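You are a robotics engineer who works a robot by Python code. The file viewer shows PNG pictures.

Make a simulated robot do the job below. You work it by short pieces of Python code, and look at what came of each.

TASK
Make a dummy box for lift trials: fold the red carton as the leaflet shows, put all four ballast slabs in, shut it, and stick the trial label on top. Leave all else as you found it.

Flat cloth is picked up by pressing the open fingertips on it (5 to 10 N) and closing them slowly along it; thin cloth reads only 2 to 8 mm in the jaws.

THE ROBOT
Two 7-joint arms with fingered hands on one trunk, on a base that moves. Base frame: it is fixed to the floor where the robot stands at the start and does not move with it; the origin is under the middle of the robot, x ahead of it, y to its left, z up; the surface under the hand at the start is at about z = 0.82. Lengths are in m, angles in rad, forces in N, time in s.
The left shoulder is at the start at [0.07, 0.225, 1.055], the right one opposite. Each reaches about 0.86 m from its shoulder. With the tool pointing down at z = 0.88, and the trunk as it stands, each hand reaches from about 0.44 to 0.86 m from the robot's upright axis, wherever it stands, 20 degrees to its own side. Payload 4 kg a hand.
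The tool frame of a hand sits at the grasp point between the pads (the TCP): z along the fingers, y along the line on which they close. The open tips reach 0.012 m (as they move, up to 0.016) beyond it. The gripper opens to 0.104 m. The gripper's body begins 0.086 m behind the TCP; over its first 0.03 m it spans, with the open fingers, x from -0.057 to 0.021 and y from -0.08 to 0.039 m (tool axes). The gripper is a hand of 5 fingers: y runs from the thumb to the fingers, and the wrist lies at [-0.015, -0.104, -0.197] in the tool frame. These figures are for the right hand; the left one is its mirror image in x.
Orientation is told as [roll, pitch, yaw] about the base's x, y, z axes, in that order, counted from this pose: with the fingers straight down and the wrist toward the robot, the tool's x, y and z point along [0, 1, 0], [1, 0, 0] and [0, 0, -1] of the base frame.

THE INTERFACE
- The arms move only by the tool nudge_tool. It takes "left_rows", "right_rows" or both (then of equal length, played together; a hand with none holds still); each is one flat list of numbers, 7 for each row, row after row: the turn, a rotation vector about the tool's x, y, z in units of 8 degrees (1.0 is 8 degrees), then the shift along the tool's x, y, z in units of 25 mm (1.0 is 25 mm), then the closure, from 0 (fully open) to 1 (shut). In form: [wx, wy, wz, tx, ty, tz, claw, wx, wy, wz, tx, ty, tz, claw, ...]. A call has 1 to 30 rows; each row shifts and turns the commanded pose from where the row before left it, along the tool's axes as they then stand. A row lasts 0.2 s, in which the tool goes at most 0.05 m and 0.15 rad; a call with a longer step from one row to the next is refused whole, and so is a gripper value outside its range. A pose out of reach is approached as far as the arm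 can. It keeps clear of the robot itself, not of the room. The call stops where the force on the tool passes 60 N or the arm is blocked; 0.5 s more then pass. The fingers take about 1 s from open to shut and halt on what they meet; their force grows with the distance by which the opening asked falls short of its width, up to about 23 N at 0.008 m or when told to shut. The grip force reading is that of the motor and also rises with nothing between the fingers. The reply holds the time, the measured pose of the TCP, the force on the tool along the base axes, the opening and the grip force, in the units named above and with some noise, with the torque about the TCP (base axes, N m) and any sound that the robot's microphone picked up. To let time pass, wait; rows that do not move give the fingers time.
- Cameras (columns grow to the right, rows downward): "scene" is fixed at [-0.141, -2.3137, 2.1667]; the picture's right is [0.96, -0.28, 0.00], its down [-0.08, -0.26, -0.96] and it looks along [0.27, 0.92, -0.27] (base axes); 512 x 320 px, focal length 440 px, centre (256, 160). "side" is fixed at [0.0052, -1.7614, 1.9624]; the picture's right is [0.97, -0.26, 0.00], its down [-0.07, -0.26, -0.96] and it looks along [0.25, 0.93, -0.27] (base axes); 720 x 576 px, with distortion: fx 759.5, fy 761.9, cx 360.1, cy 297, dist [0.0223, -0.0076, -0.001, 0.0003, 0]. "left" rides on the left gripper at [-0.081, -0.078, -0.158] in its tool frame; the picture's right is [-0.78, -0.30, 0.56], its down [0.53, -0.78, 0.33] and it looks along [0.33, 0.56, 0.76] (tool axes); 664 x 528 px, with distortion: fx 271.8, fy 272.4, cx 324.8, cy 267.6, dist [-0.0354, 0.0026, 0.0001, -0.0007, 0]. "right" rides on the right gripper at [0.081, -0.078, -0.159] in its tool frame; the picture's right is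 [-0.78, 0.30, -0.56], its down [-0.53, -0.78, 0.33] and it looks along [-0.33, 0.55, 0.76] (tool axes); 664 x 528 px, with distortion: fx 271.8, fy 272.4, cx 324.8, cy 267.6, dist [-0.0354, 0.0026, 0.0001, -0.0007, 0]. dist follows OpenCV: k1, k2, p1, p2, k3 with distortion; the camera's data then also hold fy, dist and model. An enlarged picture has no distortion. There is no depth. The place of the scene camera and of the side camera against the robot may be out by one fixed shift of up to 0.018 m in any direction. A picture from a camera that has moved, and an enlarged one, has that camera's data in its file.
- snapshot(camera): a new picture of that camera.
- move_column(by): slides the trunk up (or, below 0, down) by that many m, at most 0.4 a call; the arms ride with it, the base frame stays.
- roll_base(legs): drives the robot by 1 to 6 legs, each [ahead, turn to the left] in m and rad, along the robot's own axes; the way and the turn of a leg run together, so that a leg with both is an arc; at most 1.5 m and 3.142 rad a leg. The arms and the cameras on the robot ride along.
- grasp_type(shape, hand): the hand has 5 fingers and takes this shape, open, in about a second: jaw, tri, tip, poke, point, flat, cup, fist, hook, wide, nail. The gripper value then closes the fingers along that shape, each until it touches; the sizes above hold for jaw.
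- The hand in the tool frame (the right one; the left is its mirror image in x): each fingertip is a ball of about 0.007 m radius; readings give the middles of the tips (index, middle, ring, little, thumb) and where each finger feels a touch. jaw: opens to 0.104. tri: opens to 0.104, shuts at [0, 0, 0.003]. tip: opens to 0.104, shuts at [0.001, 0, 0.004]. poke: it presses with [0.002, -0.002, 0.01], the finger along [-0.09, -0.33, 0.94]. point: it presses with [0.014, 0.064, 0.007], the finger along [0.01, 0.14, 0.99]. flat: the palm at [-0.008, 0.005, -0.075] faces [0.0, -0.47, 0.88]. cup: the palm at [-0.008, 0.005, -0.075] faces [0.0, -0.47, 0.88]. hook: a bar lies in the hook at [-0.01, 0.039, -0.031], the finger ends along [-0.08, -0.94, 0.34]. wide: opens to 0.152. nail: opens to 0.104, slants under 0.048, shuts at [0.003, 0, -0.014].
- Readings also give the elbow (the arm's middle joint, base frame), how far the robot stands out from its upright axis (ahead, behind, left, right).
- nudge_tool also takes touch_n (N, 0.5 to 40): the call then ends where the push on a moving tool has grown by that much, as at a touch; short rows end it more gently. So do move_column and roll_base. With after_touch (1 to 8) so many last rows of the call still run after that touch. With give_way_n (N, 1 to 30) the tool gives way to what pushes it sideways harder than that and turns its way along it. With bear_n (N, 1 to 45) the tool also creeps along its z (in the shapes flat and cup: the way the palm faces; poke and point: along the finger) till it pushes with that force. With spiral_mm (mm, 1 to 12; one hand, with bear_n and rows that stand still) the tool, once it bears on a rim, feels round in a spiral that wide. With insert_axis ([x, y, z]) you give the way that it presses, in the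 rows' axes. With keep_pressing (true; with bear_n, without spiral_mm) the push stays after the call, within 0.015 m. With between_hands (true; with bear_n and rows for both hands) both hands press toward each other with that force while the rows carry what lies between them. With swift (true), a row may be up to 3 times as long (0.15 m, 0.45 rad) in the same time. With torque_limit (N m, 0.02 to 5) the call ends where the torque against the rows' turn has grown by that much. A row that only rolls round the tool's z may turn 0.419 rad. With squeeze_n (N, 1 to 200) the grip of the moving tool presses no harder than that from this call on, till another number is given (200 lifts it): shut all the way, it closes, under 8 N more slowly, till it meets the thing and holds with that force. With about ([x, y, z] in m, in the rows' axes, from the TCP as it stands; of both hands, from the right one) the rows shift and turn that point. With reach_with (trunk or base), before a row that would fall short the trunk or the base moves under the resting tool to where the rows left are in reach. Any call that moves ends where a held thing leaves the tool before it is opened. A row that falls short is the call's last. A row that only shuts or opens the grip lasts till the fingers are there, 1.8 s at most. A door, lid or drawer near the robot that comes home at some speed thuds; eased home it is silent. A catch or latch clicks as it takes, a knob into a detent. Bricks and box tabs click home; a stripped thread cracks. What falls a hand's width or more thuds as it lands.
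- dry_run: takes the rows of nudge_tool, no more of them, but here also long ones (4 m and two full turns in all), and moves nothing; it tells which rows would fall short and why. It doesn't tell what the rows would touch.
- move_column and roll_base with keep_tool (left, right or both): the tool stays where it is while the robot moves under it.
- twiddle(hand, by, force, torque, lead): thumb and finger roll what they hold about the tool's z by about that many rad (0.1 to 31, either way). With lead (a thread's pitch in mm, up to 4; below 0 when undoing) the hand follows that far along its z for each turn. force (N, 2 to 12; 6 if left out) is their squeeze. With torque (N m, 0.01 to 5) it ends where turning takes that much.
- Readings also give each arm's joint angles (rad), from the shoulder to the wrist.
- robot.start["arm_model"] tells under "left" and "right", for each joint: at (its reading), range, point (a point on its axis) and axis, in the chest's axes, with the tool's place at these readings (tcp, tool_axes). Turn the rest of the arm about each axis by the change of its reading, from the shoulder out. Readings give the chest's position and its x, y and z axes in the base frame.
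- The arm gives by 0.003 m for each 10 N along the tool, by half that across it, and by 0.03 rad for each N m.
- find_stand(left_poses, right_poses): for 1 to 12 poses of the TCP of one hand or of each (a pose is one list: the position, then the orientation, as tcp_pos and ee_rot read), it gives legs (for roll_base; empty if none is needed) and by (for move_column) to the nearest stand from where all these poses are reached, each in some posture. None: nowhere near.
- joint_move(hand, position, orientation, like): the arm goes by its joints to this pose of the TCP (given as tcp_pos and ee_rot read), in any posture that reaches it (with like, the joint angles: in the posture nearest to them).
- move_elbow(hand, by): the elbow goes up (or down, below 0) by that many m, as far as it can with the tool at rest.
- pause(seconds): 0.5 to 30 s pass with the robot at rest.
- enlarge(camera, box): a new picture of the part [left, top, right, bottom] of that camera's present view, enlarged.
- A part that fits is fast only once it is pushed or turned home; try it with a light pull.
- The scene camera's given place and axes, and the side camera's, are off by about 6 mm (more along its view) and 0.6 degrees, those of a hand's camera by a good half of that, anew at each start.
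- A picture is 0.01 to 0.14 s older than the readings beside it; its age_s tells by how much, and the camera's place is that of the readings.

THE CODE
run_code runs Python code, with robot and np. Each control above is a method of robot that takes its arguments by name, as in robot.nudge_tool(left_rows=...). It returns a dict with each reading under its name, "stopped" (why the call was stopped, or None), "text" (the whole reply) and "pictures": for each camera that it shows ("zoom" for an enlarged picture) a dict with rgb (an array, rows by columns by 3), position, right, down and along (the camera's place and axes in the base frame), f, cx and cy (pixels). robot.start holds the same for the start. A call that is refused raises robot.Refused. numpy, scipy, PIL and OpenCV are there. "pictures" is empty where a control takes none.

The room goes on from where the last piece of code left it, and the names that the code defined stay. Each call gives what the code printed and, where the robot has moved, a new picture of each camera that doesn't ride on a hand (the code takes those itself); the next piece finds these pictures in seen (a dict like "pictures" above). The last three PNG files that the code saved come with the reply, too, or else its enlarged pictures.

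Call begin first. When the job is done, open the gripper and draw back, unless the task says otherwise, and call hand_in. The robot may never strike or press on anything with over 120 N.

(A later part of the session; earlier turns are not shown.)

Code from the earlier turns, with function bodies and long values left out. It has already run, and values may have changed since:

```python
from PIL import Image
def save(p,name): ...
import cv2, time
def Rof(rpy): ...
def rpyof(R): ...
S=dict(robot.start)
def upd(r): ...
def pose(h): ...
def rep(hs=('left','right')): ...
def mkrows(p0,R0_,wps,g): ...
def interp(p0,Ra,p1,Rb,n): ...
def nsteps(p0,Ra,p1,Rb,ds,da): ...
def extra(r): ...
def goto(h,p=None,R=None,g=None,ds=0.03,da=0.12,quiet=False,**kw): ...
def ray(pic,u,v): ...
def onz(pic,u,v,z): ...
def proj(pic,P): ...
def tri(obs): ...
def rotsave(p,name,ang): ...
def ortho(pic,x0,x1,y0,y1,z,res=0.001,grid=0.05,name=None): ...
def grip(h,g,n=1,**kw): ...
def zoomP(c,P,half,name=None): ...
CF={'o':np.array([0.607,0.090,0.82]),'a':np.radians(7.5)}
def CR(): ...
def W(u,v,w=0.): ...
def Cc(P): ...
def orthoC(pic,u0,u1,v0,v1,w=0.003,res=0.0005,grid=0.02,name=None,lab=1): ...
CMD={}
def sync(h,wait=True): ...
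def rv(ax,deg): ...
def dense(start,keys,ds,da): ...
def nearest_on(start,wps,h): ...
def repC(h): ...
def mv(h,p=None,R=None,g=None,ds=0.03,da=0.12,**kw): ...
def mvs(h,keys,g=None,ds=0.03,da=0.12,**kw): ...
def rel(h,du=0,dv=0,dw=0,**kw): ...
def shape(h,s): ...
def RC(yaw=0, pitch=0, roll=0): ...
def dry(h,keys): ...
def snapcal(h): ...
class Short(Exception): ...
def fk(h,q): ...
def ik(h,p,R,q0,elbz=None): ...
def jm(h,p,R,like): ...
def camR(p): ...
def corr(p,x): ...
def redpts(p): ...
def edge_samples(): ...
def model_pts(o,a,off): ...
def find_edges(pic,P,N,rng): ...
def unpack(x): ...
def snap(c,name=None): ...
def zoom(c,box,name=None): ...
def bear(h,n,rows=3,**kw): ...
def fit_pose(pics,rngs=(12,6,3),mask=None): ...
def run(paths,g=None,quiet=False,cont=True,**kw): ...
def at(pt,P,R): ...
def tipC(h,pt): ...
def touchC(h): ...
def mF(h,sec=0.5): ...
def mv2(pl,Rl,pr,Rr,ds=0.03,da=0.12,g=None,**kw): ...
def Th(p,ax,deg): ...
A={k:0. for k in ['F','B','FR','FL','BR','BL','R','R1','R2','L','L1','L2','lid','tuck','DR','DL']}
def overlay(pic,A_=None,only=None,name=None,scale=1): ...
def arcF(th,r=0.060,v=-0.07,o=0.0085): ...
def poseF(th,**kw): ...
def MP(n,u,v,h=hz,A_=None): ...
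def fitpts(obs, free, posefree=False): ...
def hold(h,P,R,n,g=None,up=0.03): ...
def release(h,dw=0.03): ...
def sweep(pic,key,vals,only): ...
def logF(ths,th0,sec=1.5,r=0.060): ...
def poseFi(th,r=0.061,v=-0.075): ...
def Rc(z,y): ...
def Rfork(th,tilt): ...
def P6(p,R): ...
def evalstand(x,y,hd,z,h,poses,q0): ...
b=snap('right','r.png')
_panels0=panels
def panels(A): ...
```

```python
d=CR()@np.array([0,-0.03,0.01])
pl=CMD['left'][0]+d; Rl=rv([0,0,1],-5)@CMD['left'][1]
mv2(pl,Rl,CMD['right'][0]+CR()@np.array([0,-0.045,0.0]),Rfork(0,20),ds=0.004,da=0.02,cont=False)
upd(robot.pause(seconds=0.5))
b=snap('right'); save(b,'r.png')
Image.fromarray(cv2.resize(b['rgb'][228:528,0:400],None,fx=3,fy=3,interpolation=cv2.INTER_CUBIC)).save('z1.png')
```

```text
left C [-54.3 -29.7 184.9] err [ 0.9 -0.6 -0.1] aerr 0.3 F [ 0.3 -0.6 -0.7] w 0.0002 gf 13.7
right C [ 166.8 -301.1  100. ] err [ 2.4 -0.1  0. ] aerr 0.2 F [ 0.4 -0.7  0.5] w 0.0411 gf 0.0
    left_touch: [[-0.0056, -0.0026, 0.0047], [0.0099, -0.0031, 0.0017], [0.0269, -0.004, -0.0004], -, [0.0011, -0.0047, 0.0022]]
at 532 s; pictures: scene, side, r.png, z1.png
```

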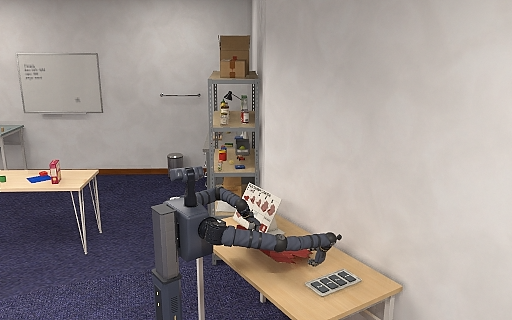

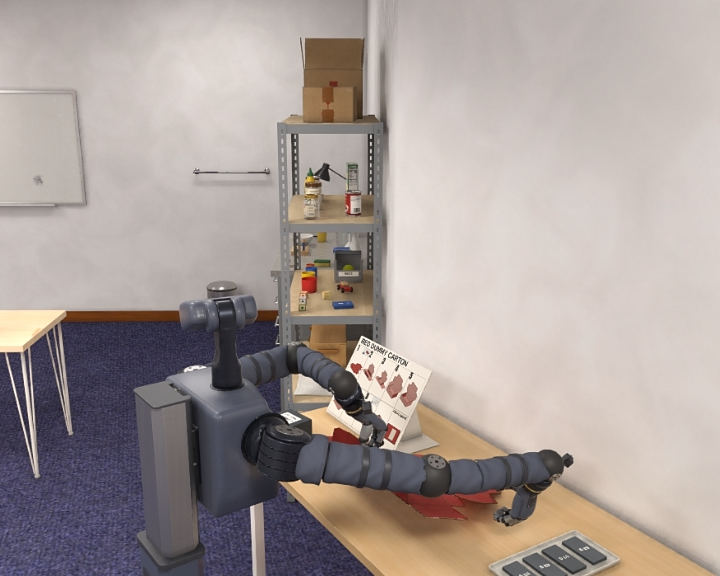

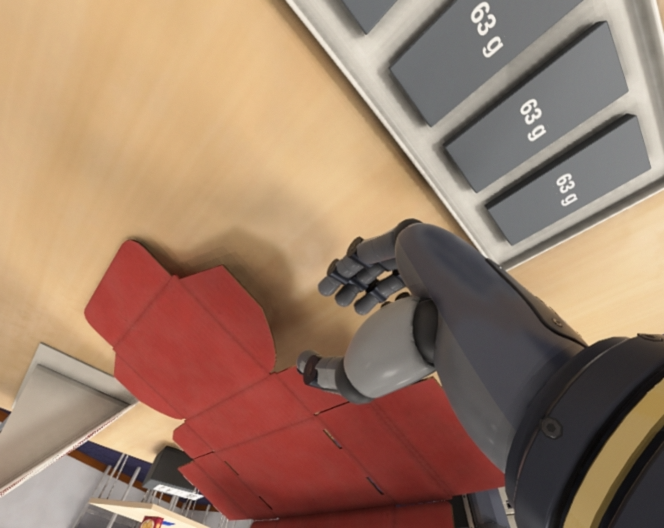

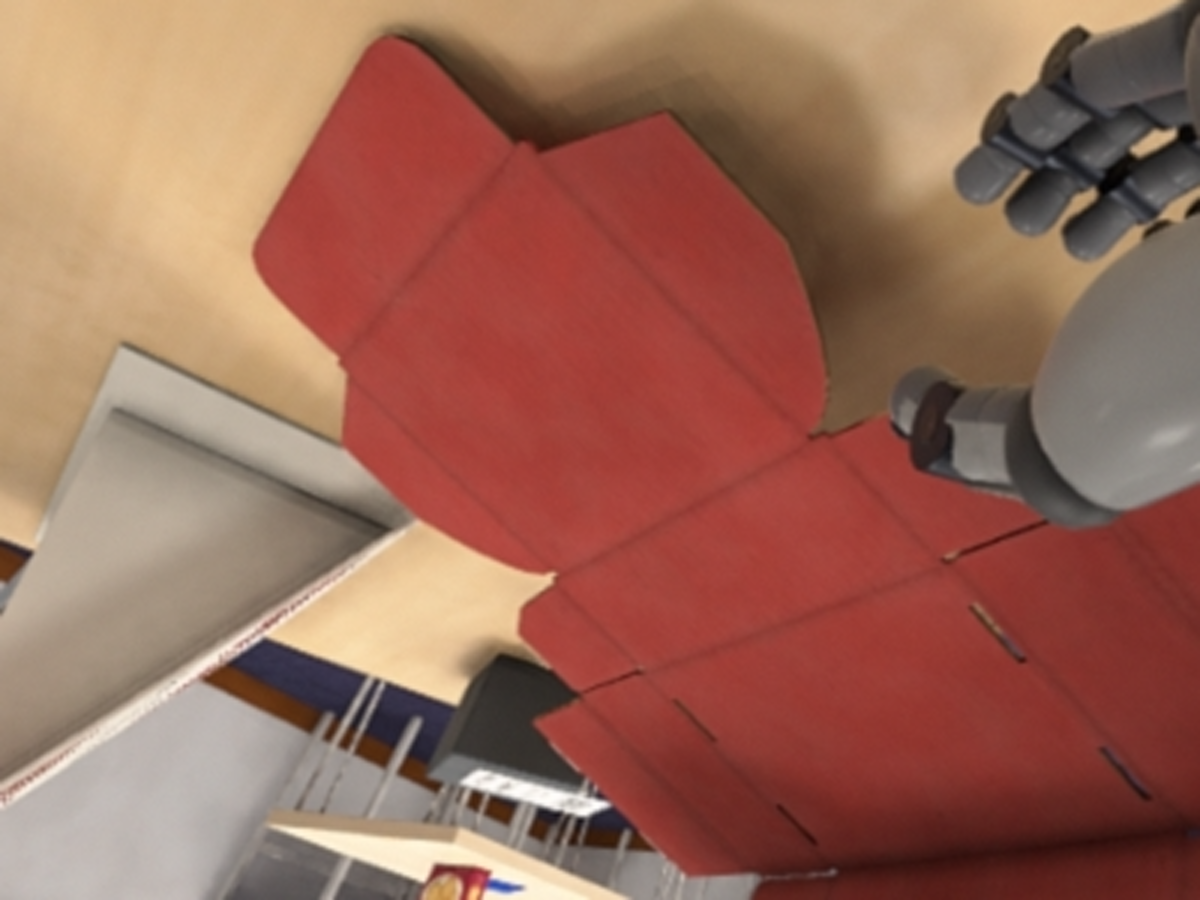

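```python
def px(x,y): return (x+0.5)/3-0.5,(y+0.5)/3-0.5+228
fitpts([(b,'DR',268,-164,*px(666,112),3),(b,'lid',288,-104.5,*px(538,153),3),(b,'lid',146,-104.5,*px(812,436),3),(b,'lid',146,104.5,*px(555,574),3),(b,'lid',296,104.5,*px(339,362),3),
 (b,'base',40.5,-109.5,*px(997,632),3),(b,'base',-40.5,-109.5,*px(1125,773),3),(b,'base',40.5,109.5,*px(695,720),3),(b,'base',-40.5,109.5,*px(797,824),3)],['tilt','lift'],posefree=True)
print(CF,np.degrees(CF['a']))
print((MP('DR',212,-164)*1000).round(),(MP('lid',147,-104)*1000).round(),(MP('tuck',357,0)*1000).round(),(MP('F',-120,0)*1000).round(),tipC('left',[0,0,0.003]))
RT=np.array([-0.0278,0.0277,0.0001])
Rk=Rfork(-A['tilt']+5,11)
tgt=MP('lid',166,-106,-14); print(tgt)
keys=[(at(RT,W(*(tgt+[0,-0.10,0.004])),Rk),Rk),(at(RT,W(*tgt),Rk),Rk)]
dry('right',keys)
print([tuple((Cc(keys[1][0]+Rk@np.array(t))*1000).round()) for t in S['right_fingertips']])
```

```text
{'tilt': np.float64(19.1), 'lift': np.float64(88.2)} [ 13.1 -33.2  -5.9] res [ 0.  -1.6  0.8  0.1 -1.7  2.6  0.3  1.4  0.4 -1.1  0.1  0.7  0.1 -1.3 -0.3  0.3  0.4 -1. ]
{'o': array([0.5702, 0.0242, 0.82  ]), 'a': np.float64(0.2966642333712202)} 16.997608504655034
[ 205. -164.   45.] [ 144. -104.   67.] [342.   0.  -2.] [-57.   0. 182.] [-54.3   0.8 181.9]
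[ 0.1565 -0.106   0.0458]
right hand would fall short: row 1, 2 (row 1: joint 4 at its end (1 is at the shoulder); short by 0.031 m and 0.175 rad; another posture of the arm reaches the last pose; with reach_with the robot looks for a place from which the rows are in reach)
right fingertips at the last pose, as now bent (base frame): [[0.781, -0.017, 0.857], [0.765, -0.022, 0.86], [0.752, -0.03, 0.865], [0.741, -0.047, 0.868], [0.786, -0.005, 0.911]]
[(np.float64(189.0), np.float64(-102.0), np.float64(37.0)), (np.float64(173.0), np.float64(-102.0), np.float64(41.0)), (np.float64(157.0), np.float64(-106.0), np.float64(46.0)), (np.float64(142.0), np.float64(-118.0), np.float64(49.0)), (np.float64(196.0), np.float64(-92.0), np.float64(92.0))]
at 532 s; pictures: scene, side
```

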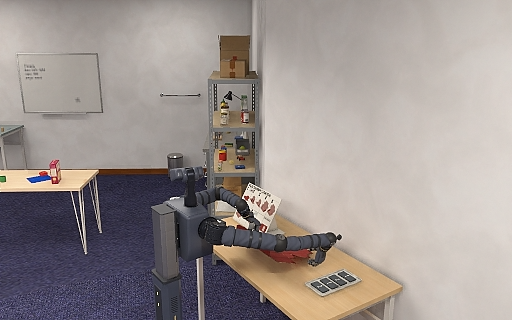

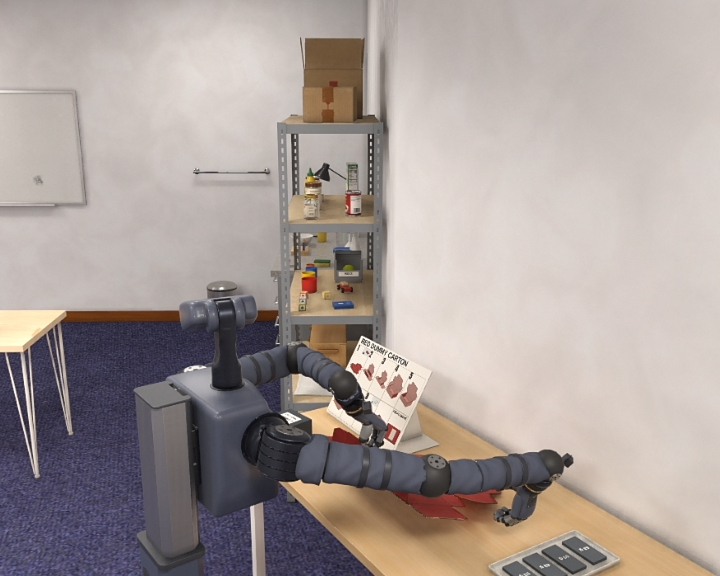

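```python
Rk=Rfork(0,13)
tgt=np.array([0.155,-0.106,0.035])
keys=[(at(RT,W(*(tgt+[0,-0.10,0.004])),Rk),Rk),(at(RT,W(*tgt),Rk),Rk)]
dry('right',keys); print(S['right_joint angles'],S['chest position'])
for k in keys: print(ik('right',*k,S['right_joint angles']))
print((MP('lid',200,-104,0)*1000).round(),(MP('lid',200,-157,0)*1000).round())
```

```text
every row is in reach
right fingertips at the last pose, as now bent (base frame): [[0.781, -0.017, 0.854], [0.765, -0.022, 0.853], [0.751, -0.031, 0.854], [0.739, -0.047, 0.854], [0.772, -0.008, 0.908]]
[1.304, 0.607, -1.133, 0.44, 1.778, -1.632, 1.33] [0.0994, -0.0818, 1.1859]
(array([ 1.1162,  0.6892, -1.059 ,  0.7244,  1.89  , -1.4504,  1.5211]), np.float64(2.1568641307236857e-07), array([ 0.5428, -0.363 ,  1.0779]))
(array([ 1.0895,  0.6168, -1.0905,  0.9202,  1.8412, -1.3093,  1.7428]), np.float64(2.6000070414461924e-07), array([ 0.544 , -0.3411,  1.0647]))
[ 193. -104.   48.] [ 193. -157.   48.]
at 532 s; pictures: scene, side
```

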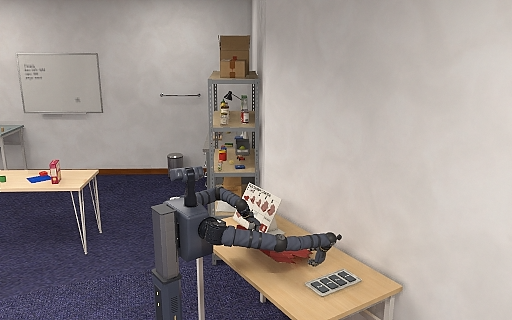

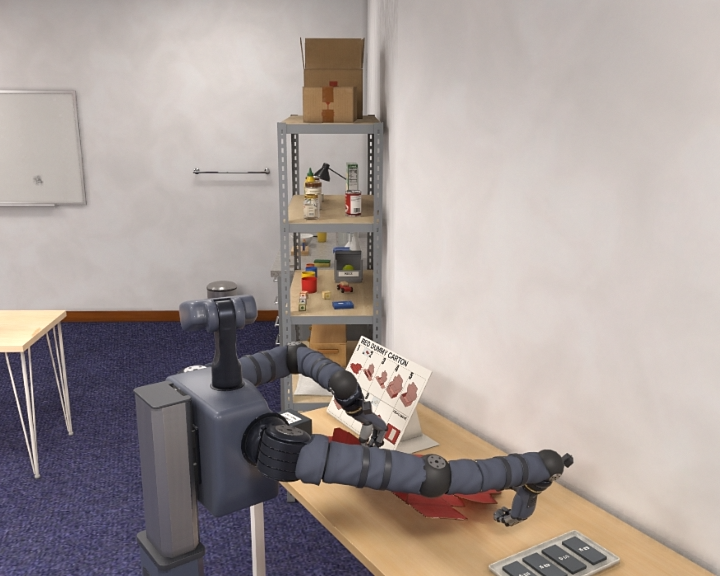

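```python
tgt=np.array([0.159,-0.108,0.034])
mv('right',at(RT,W(*(tgt+[0,-0.10,0.004])),Rk),Rk,ds=0.015,quiet=True)
mv('right',at(RT,W(*tgt),Rk),Rk,ds=0.005,touch_n=3)
b=snap('right'); overlay(b,name='r.png',scale=1.5); a=snap('left','l.png')
```

```text
right C [ 186.9 -100.8   60.7] err [ 0.1  1.1 -0.3] aerr 0.5 F [0.3 0.6 0.1] w 0.0411 gf 0.2
    left_touch: [[-0.0051, -0.0018, 0.0036], [0.0104, -0.0027, 0.0007], [0.0266, -0.0036, 0.0], -, [0.0011, -0.0054, 0.0025]]
at 538 s; pictures: scene, side, r.png, l.png
```

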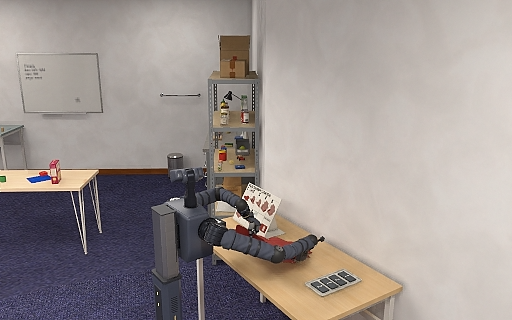

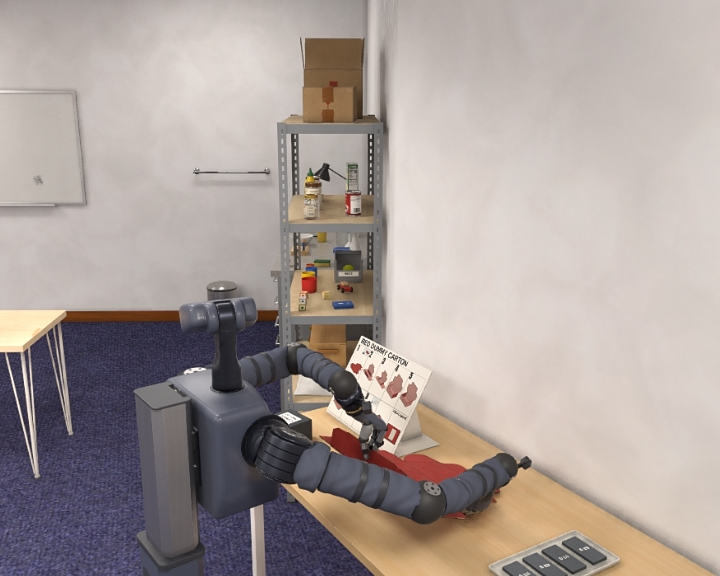

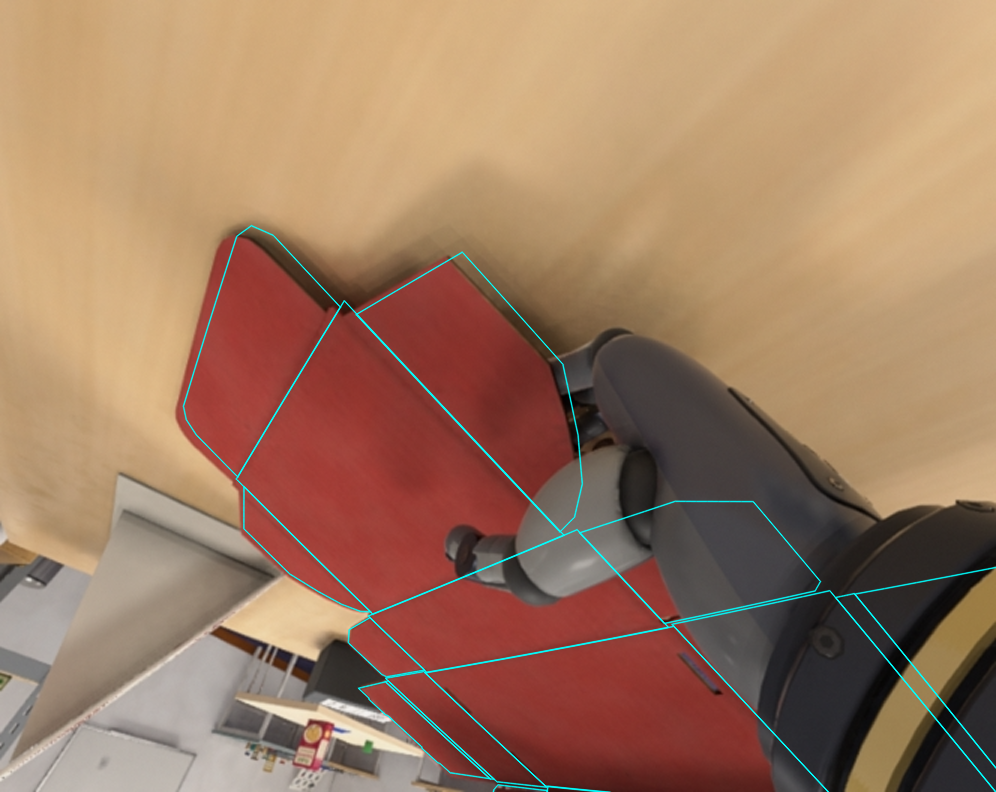

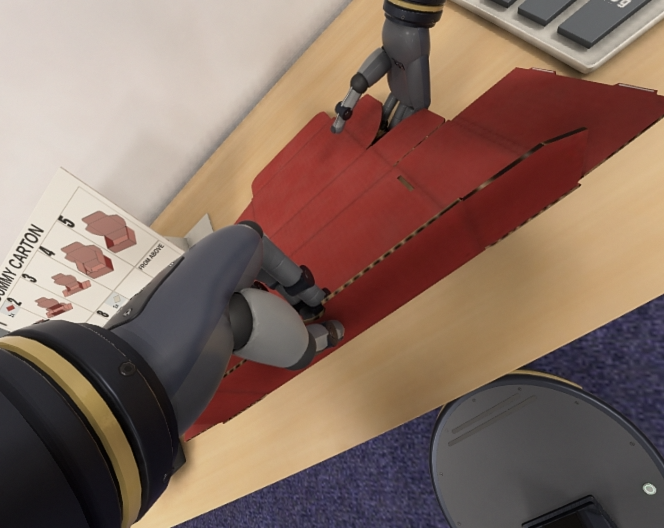

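```python
def gp(tau):
    t=np.radians(tau); c=np.array([0.159-0.2425*np.cos(t),0.0008,0.0425+0.2425*np.sin(t)])
    a=np.radians(85+tau); return W(*(c+0.047*np.array([-np.cos(a),0,np.sin(a)]))),RC(0,max(-9,5-tau))
mvs('left',[gp(t) for t in [14,8,2,-4,-8]],ds=0.006,da=0.03,cont=False)
mv('left',*gp(-10.5),ds=0.002,touch_n=2,cont=False)
a=snap('left');b=snap('right')
grip('left',0.45); rel('left',dw=0.07,ds=0.01,quiet=True)
c=snap('left');d=snap('right')
Image.fromarray(np.vstack([np.hstack([a['rgb'],b['rgb']]),np.hstack([c['rgb'],d['rgb']])])).save('z1.png'); print(touchC('right'))
```

```text
left C [-92.4   1.1  55.7] err [-0.7  0.3  1.2] aerr 0.3 F [-0.2  0.3  0. ] w 0.0 gf 14.2
    left_touch: [[-0.0056, -0.002, 0.004], [0.0099, -0.0026, 0.0007], [0.027, -0.0047, -0.0002], -, [0.0, -0.005, 0.003]] | right_touch: [-, -, [-0.0278, 0.0219, -0.0012], [-0.0528, 0.0274, -0.0514], -]
left C [-91.6   1.7  47.3] err [0.3 0.9 0.4] aerr 0.4 F [-0.5 -0.4  1.8] w 0.0001 gf 14.2
    left_touch: [[-0.0063, -0.0014, 0.0038], [0.0099, -0.0029, 0.0014], [0.0261, -0.0035, -0.0004], -, [-0.0007, -0.0049, 0.0029]] | right_touch: [-, -, -, [-0.0529, 0.0292, -0.0481], -] | stopped in row 6 (left hand): the force on the tool changed by as much as was asked; ~
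right_touch: [-, -, [-0.0285, 0.0224, -0.001], -, -]
at 549 s; pictures: scene, side, z1.png
```

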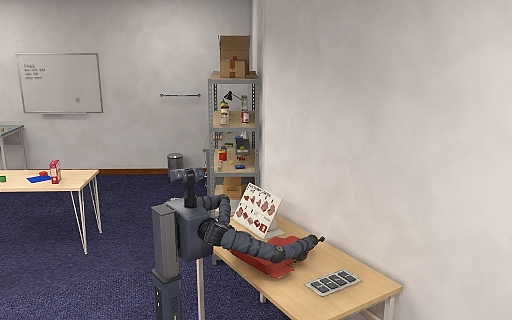

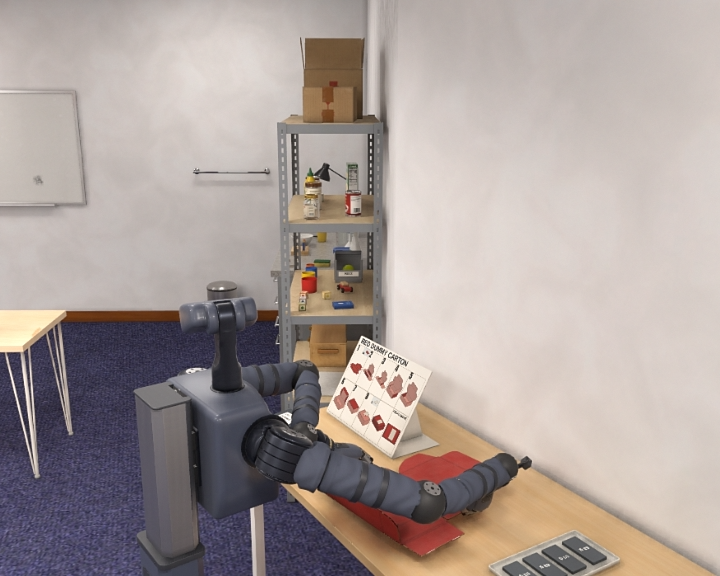

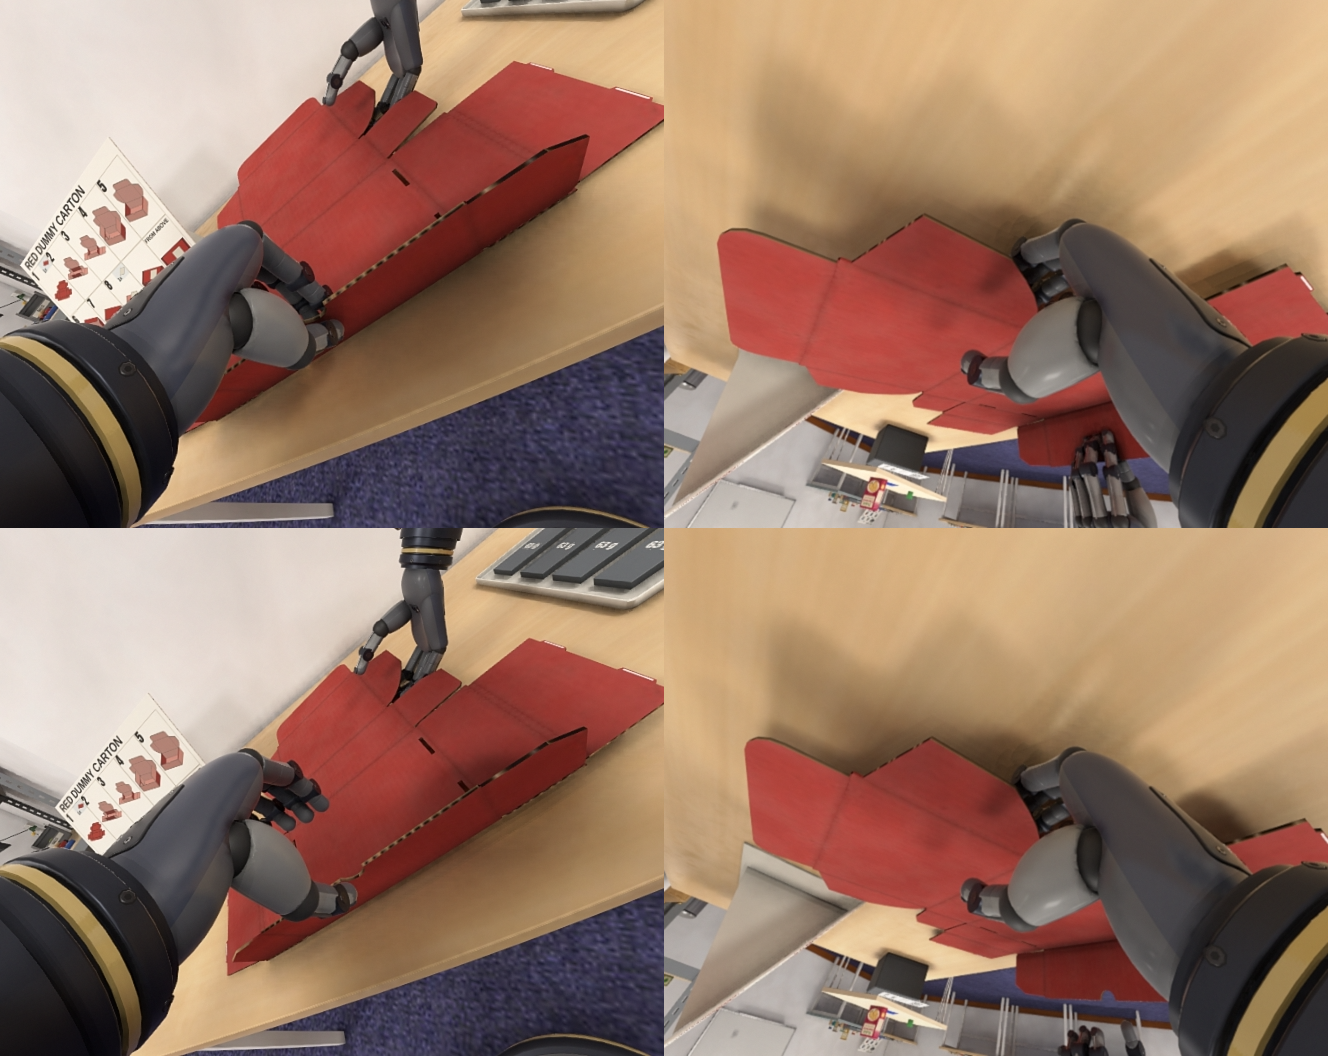

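```python
mv('left',W(-0.015,0.02,0.13),RC(-80),quiet=True)
shape('left','tip'); grip('left',0.25)
mv('left',W(-0.015,0.02,0.05),RC(-85),quiet=True)
mv('left',W(-0.015,0.02,0.0),RC(-85),ds=0.003,touch_n=9)
bear('left',20,rows=6,keep_pressing=True)
a=snap('left');b=snap('right')
A.update(tilt=0,lift=0,B=25)
fit_pose([a,b,snap('side')],rngs=(25,15,8,4),mask=lambda e:abs(e[:,2])<78)
Image.fromarray(np.hstack([overlay(a),overlay(b)])).save('z1.png'); print(touchC('right'),tipC('right',RT))
```

```text
left C [-15.9  20.8  18.6] err [-0.9  0.8  0.1] aerr 0.4 F [ 0.4 -0.   6.9] w 0.0798 gf 0.2
    left_touch: [[-0.0025, 0.0503, 0.0118], -, -, -, [0.0043, -0.0501, 0.0115]] | right_touch: [-, -, [-0.0287, 0.0231, -0.0001], -, -] | stopped in row 14 (left hand): the force on the tool changed by as much as was asked; ~
left C [-13.8  19.9  13.8] err [ 1.2 -0.1  6. ] aerr 0.8 F [-0.6  0.8 21.5] w 0.0793 gf 9.8
    left_mean force: [-0.97, 1.78, 14.95] | left_still pressing with: 20 | left_touch: [[-0.0028, 0.05, 0.0106], -, -, -, [-0.0027, -0.0495, 0.0103]] | right_mean force: [0.15, -0.26, -3.99] | right_touch: [-, -, [-0.0307, 0.0259, 0.0001], -, -] | left joints allow a turn about the tool's z of: [2.618, 0.0]
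fit [33, 40, 26] 0.67 shift [-11.6   5.9   0. ] rot 3.23
right_touch: [-, -, [-0.0307, 0.0259, 0.0001], -, -] [ 161.6 -121.4   33.9]
at 560 s; pictures: scene, side, z1.png
```

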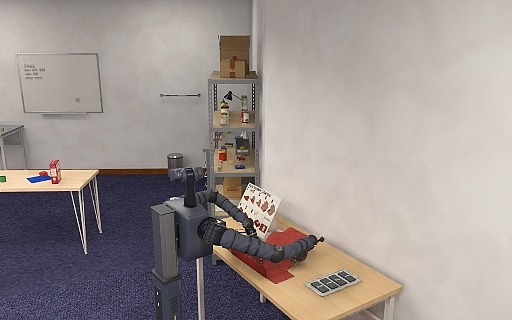

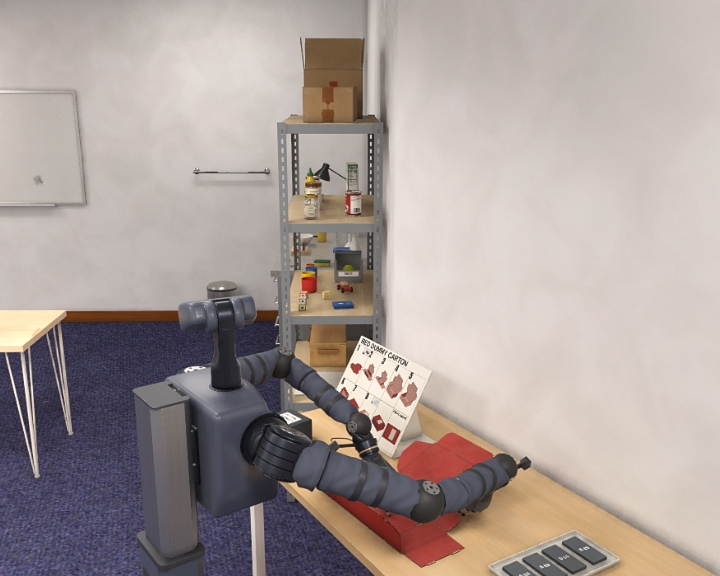

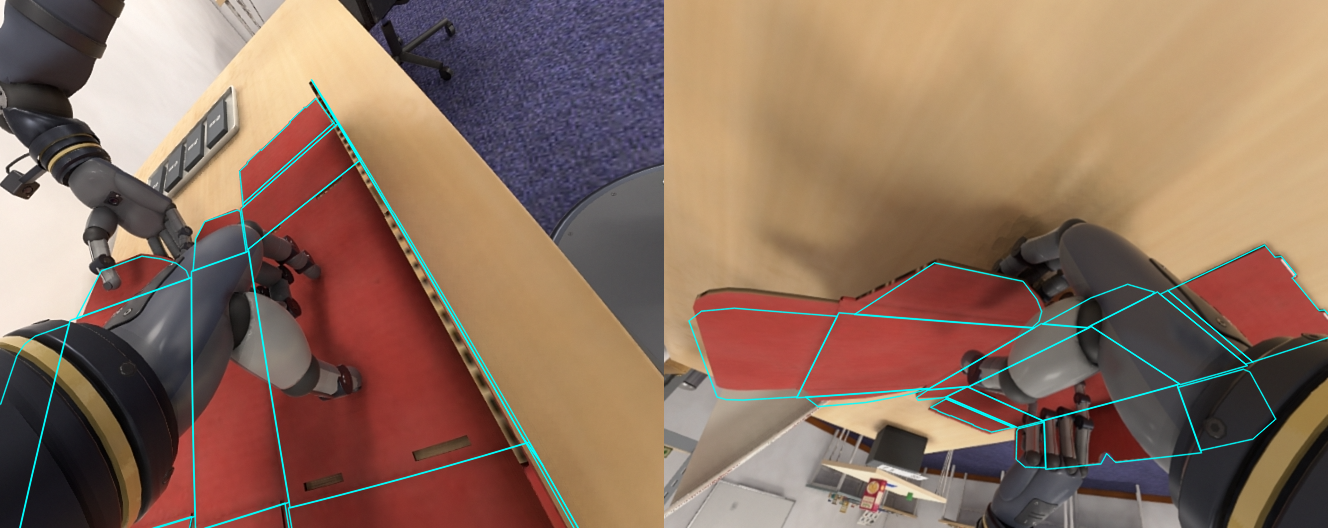

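```python
def arcB(th,r=0.094,v=-0.103,o=0.0085):
    t=np.radians(th); return W(0.0765+r*np.cos(t)+o*np.sin(t),v,0.0015+r*np.sin(t)-o*np.cos(t))
def poseB(th,lag=3,tilt=12,**kw):
    R=Rfork(th-lag,tilt); return at(RT,arcB(th,**kw),R),R
dry('right',[poseB(t) for t in [26,40,55,70,85,100,110,122]])
p,R=poseB(26,lag=10)
mv('right',p,R,ds=0.003,da=0.04)
th0=26
for th in [40,55]:
    mvs('right',[poseB(t) for t in np.linspace(th0,th,5)[1:]],ds=0.004,da=0.05,quiet=True); th0=th
    print(th,tipC('right',RT),mF('right',1.0),touchC('right'),S['right_joint angles'])
a=snap('left');b=snap('right'); A['B']=53;A['lid']=8
Image.fromarray(np.hstack([overlay(a),overlay(b)])).save('z1.png')
```

```text
every row is in reach
right fingertips at the last pose, as now bent (base frame): [[0.609, -0.06, 0.935], [0.617, -0.057, 0.92], [0.626, -0.058, 0.905], [0.637, -0.067, 0.892], [0.563, -0.066, 0.903]]
right C [182.7 -98.   68.9] err [-1.3 -0.7  0.1] aerr 0.6 F [ 1.5 -1.8 -3.5] w 0.0415 gf 0.1
    left_still pressing with: 20 | left_touch: [[-0.0034, 0.0479, 0.0106], -, -, -, [-0.0037, -0.05, 0.0116]] | right_touch: [-, -, [-0.0285, 0.0236, -0.0013], [-0.0428, 0.0264, -0.0146], -]
40 [ 153.6 -102.1   54.7] [ 2.81 -1.   -2.53] right_touch: [[0.011, 0.0254, -0.0601], [-0.0109, 0.0208, 0.0032], [-0.028, 0.0233, -0.0009], [-0.043, 0.0252, -0.0118], -] [0.813, 0.857, -0.941, 1.499, 1.653, -0.752, 1.574]
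55 [ 136.6 -103.    74.4] [ 2.19 -0.16 -1.62] right_touch: [[0.0115, 0.0255, -0.061], -, [-0.0281, 0.0231, -0.0007], [-0.0427, 0.0254, -0.0124], -] [0.7, 0.967, -0.93, 1.689, 1.592, -0.48, 1.496]
at 570 s; pictures: scene, side, z1.png
```

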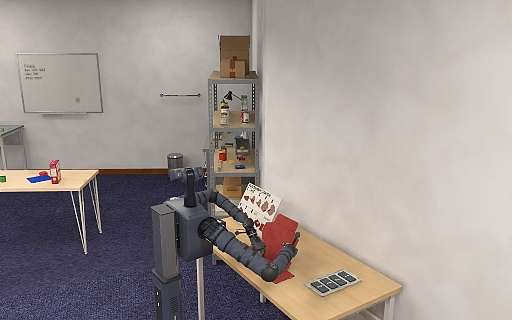

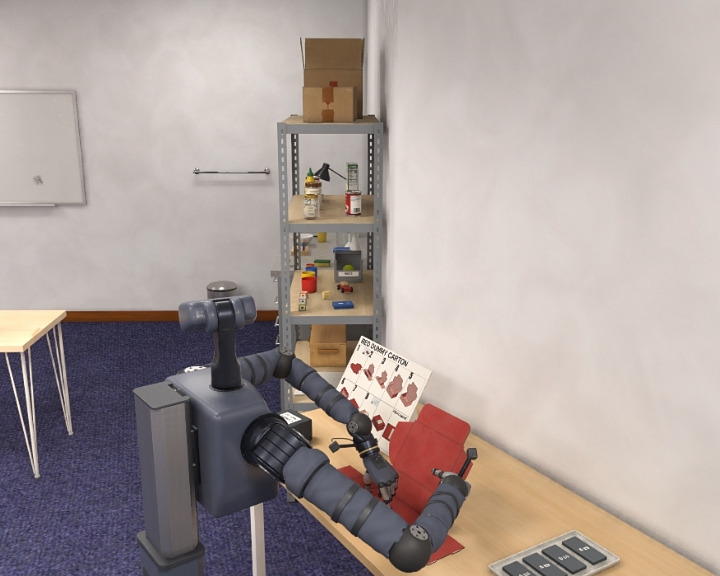

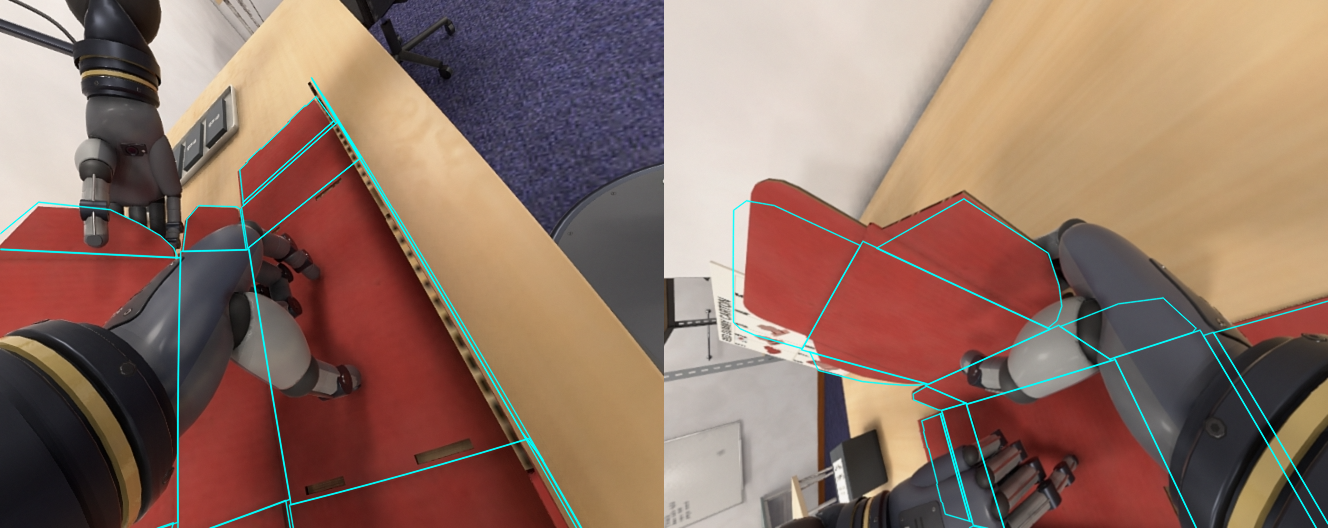

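```python
print(S['right_elbow'],S['left_elbow'])
th0=55
for th in [70,88]:
    mvs('right',[poseB(t,tilt=8) for t in np.linspace(th0,th,5)[1:]],ds=0.004,da=0.05,quiet=True); th0=th
    print(th,tipC('right',RT),mF('right',1.0),touchC('right'),S['right_joint angles'],S['right_elbow'])
    if S['right_elbow'][2]<0.92: break
a=snap('left');b=snap('right'); A['B']=th-1;A['lid']=3
Image.fromarray(np.hstack([overlay(a),overlay(b)])).save('z1.png')
```

```text
[0.4678, -0.4631, 1.0383] [0.3444, 0.3574, 1.157]
70 [ 117.2 -102.9   86.7] [ 2.4   0.59 -0.3 ] right_touch: [-, -, [-0.0284, 0.0229, -0.0006], [-0.0431, 0.0248, -0.0124], -] [0.442, 0.97, -0.716, 1.763, 1.868, -0.34, 0.953] [0.4336, -0.4825, 1.0127]
88 [  88.3 -103.5   96. ] [ 1.88 -0.24 -0.2 ] right_touch: [-, -, [-0.0287, 0.0222, 0.0013], [-0.0433, 0.0254, -0.0121], -] [0.059, 0.771, -0.304, 1.838, 2.042, -0.387, 0.33] [0.357, -0.4678, 0.9449]
at 578 s; pictures: scene, side, z1.png
```

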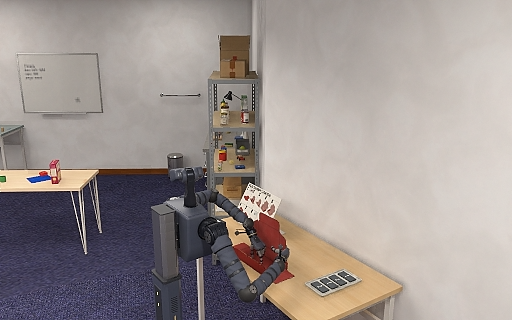

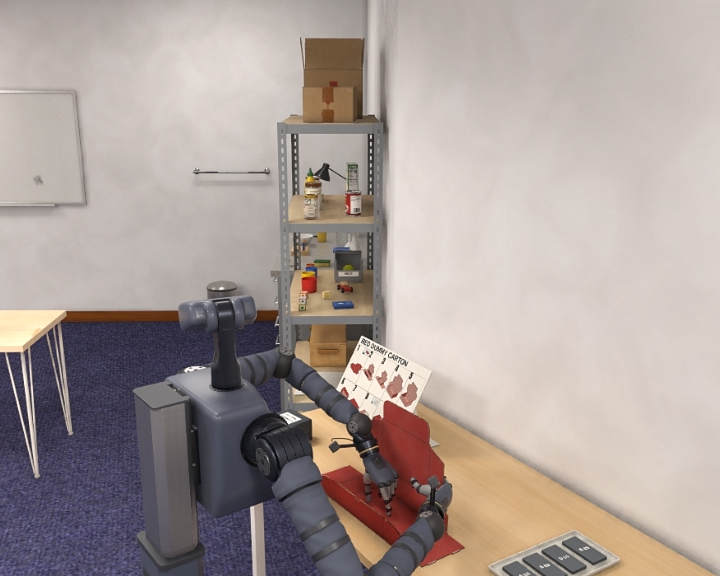

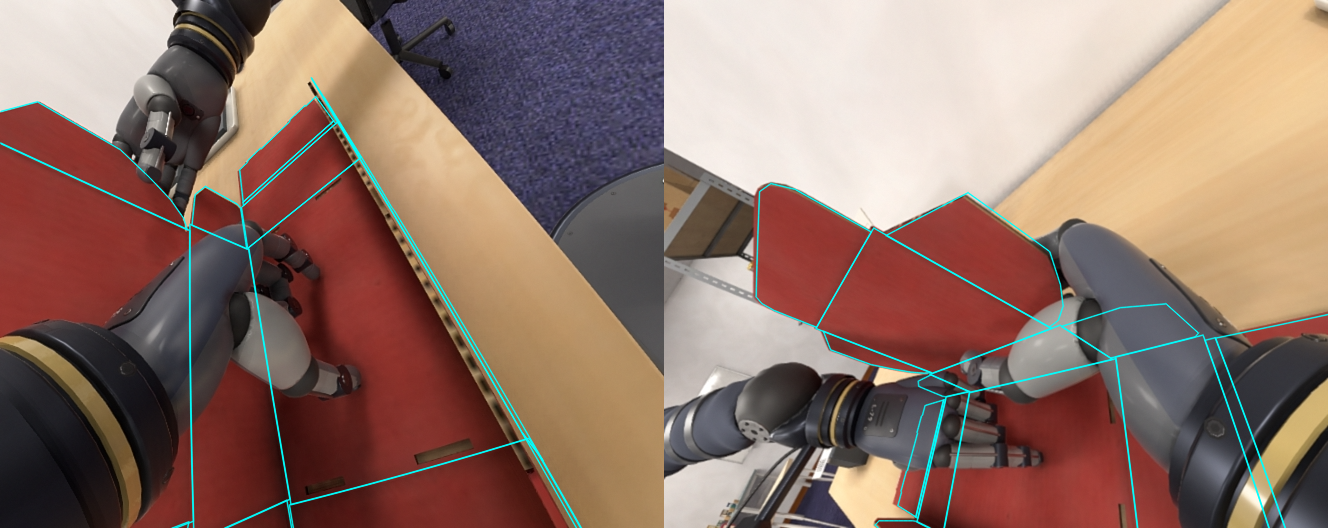

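```python
mvs('right',[poseB(t,tilt=8) for t in np.linspace(88,56,6)[1:]],ds=0.005,da=0.05,quiet=True)
print(mF('right'),touchC('right'),S['right_elbow'])
release('left',0.09)
mv('left',W(0.0,0.215,0.10),RC(-20),quiet=True)
hold('left',W(0.005,0.218,0.012),RC(-20),24)
a=snap('left');b=snap('right'); A['B']=62;A['lid']=0
fit_pose([a,b,snap('side')],rngs=(8,4),mask=lambda e:abs(e[:,2])<78)
Image.fromarray(np.hstack([overlay(a),overlay(b)])).save('z1.png'); print(S['left_elbow'])
```

```text
[ 0.08 -0.01 -0.29] - [0.4675, -0.4601, 1.0312]
   (held thing left; going on)
left C [  6.9 215.4  13.6] err [ 1.9 -2.6  7.2] aerr 0.5 F [-3.1  3.8 25.1] w 0.0796 gf 0.1
    left_mean force: [-2.06, 1.55, 19.53] | left_still pressing with: 24 | left_touch: [[-0.0023, 0.0495, 0.0111], -, -, -, [-0.0031, -0.0528, 0.0119]] | right_mean force: [0.5, 0.17, 0.01] | left joints allow a turn about the tool's z of: [0.524, -2.094]
fit [13, 23, 18] 1.28 shift [-1.1  3.4  0. ] rot -1.42
[0.1984, 0.4604, 1.156]
at 593 s; pictures: scene, side, z1.png
```

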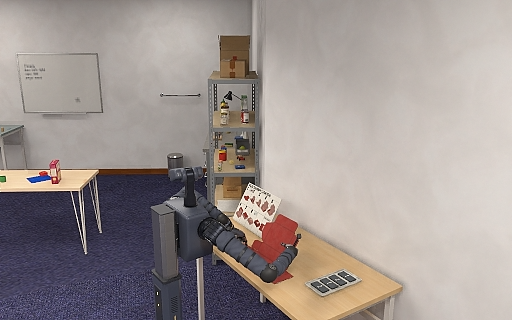

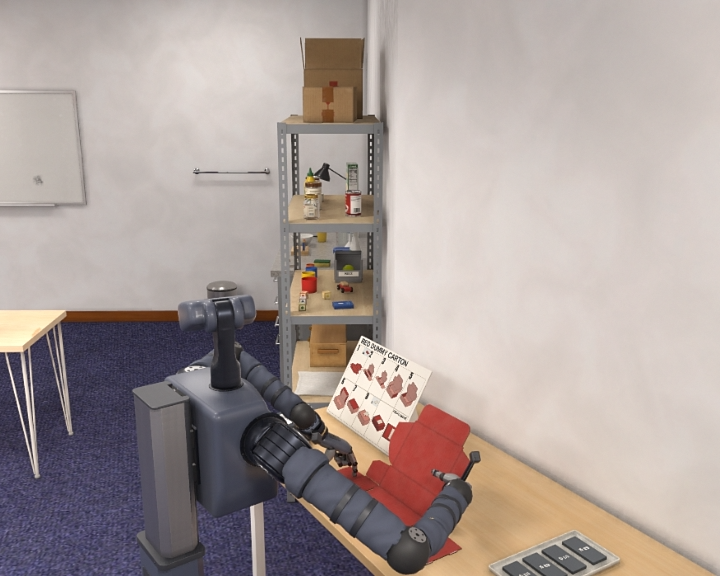

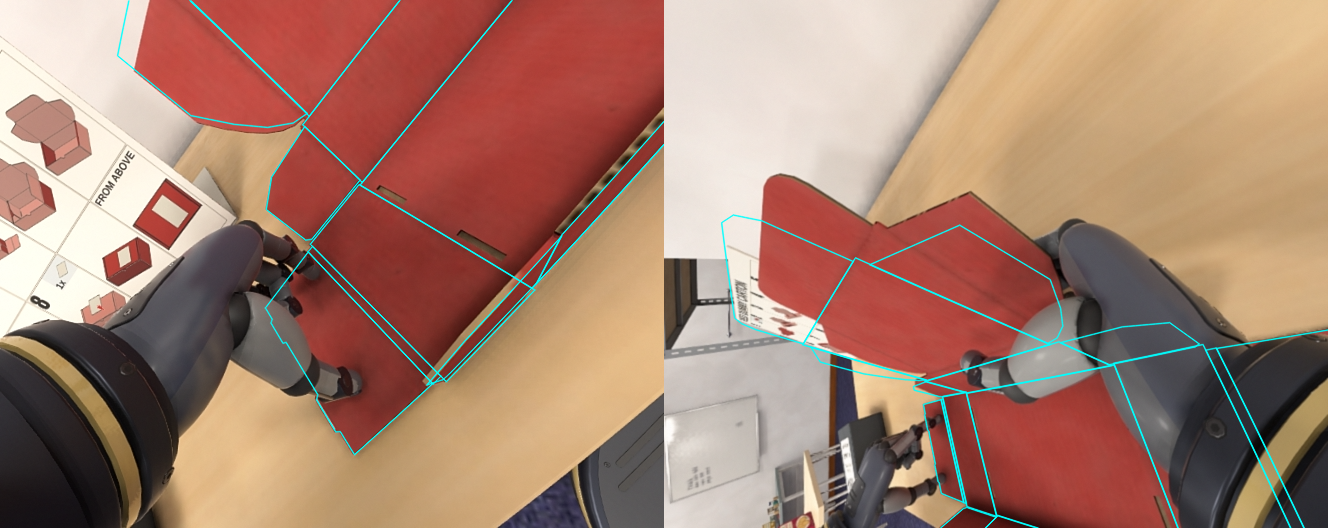

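```python
def pB(t): return poseB(t,tilt=8,lag=np.interp(t,[56,88,120],[3,5,16]),v=-0.100,r=0.097)
th0=56; ims=[]
for th in [75,90,105,119]:
    mvs('right',[pB(t) for t in np.linspace(th0,th,5)[1:]],ds=0.004,da=0.05,quiet=True); th0=th
    print(th,tipC('right',RT),mF('right',1.0),touchC('right'),S['right_joint angles'],S['right_elbow'],np.array(S['left_mean force'])@CR())
    A['B']=th-2;A['lid']=4
    ims.append(overlay(snap('left')))
    if S['right_elbow'][2]<0.90: break
while len(ims)<4: ims.append(ims[0]*0)
Image.fromarray(np.vstack([np.hstack(ims[:2]),np.hstack(ims[2:])])).save('z1.png'); overlay(snap('right'),name='r.png');
```

```text
75 [ 109.6 -101.    91.7] [ 0.74 -0.65 -0.27] right_touch: [[0.0109, 0.0243, -0.0635], -, -, -, -] [0.401, 1.002, -0.73, 1.829, 1.845, -0.234, 0.932] [0.4239, -0.4879, 1.0157] [ 1.051   1.6281 23.45  ]
90 [  84.8 -101.7   97.7] [ 1.35 -0.16 -0.16] right_touch: [-, -, [-0.0285, 0.023, -0.0007], -, -] [0.044, 0.801, -0.33, 1.881, 2.0, -0.318, 0.396] [0.3565, -0.4733, 0.9518] [ 0.885   1.3889 23.93  ]
105 [  59.2 -101.2   97.1] [ 1.75 -0.06  0.5 ] right_touch: [-, -, -, [-0.043, 0.0254, -0.0116], -] [-0.127, 0.588, -0.112, 1.897, 2.073, -0.476, 0.031] [0.2975, -0.44, 0.9123] [ 0.0141  0.2276 23.67  ]
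119 [  37.4 -101.9   89.9] [ 1.21 -0.5   1.39] right_touch: [-, -, -, [-0.0445, 0.0262, -0.0135], -] [-0.208, 0.408, 0.017, 1.861, 2.154, -0.668, -0.276] [0.2551, -0.4037, 0.8834] [ 1.1152 -0.1685 23.62  ]
at 607 s; pictures: scene, side, z1.png, r.png
```

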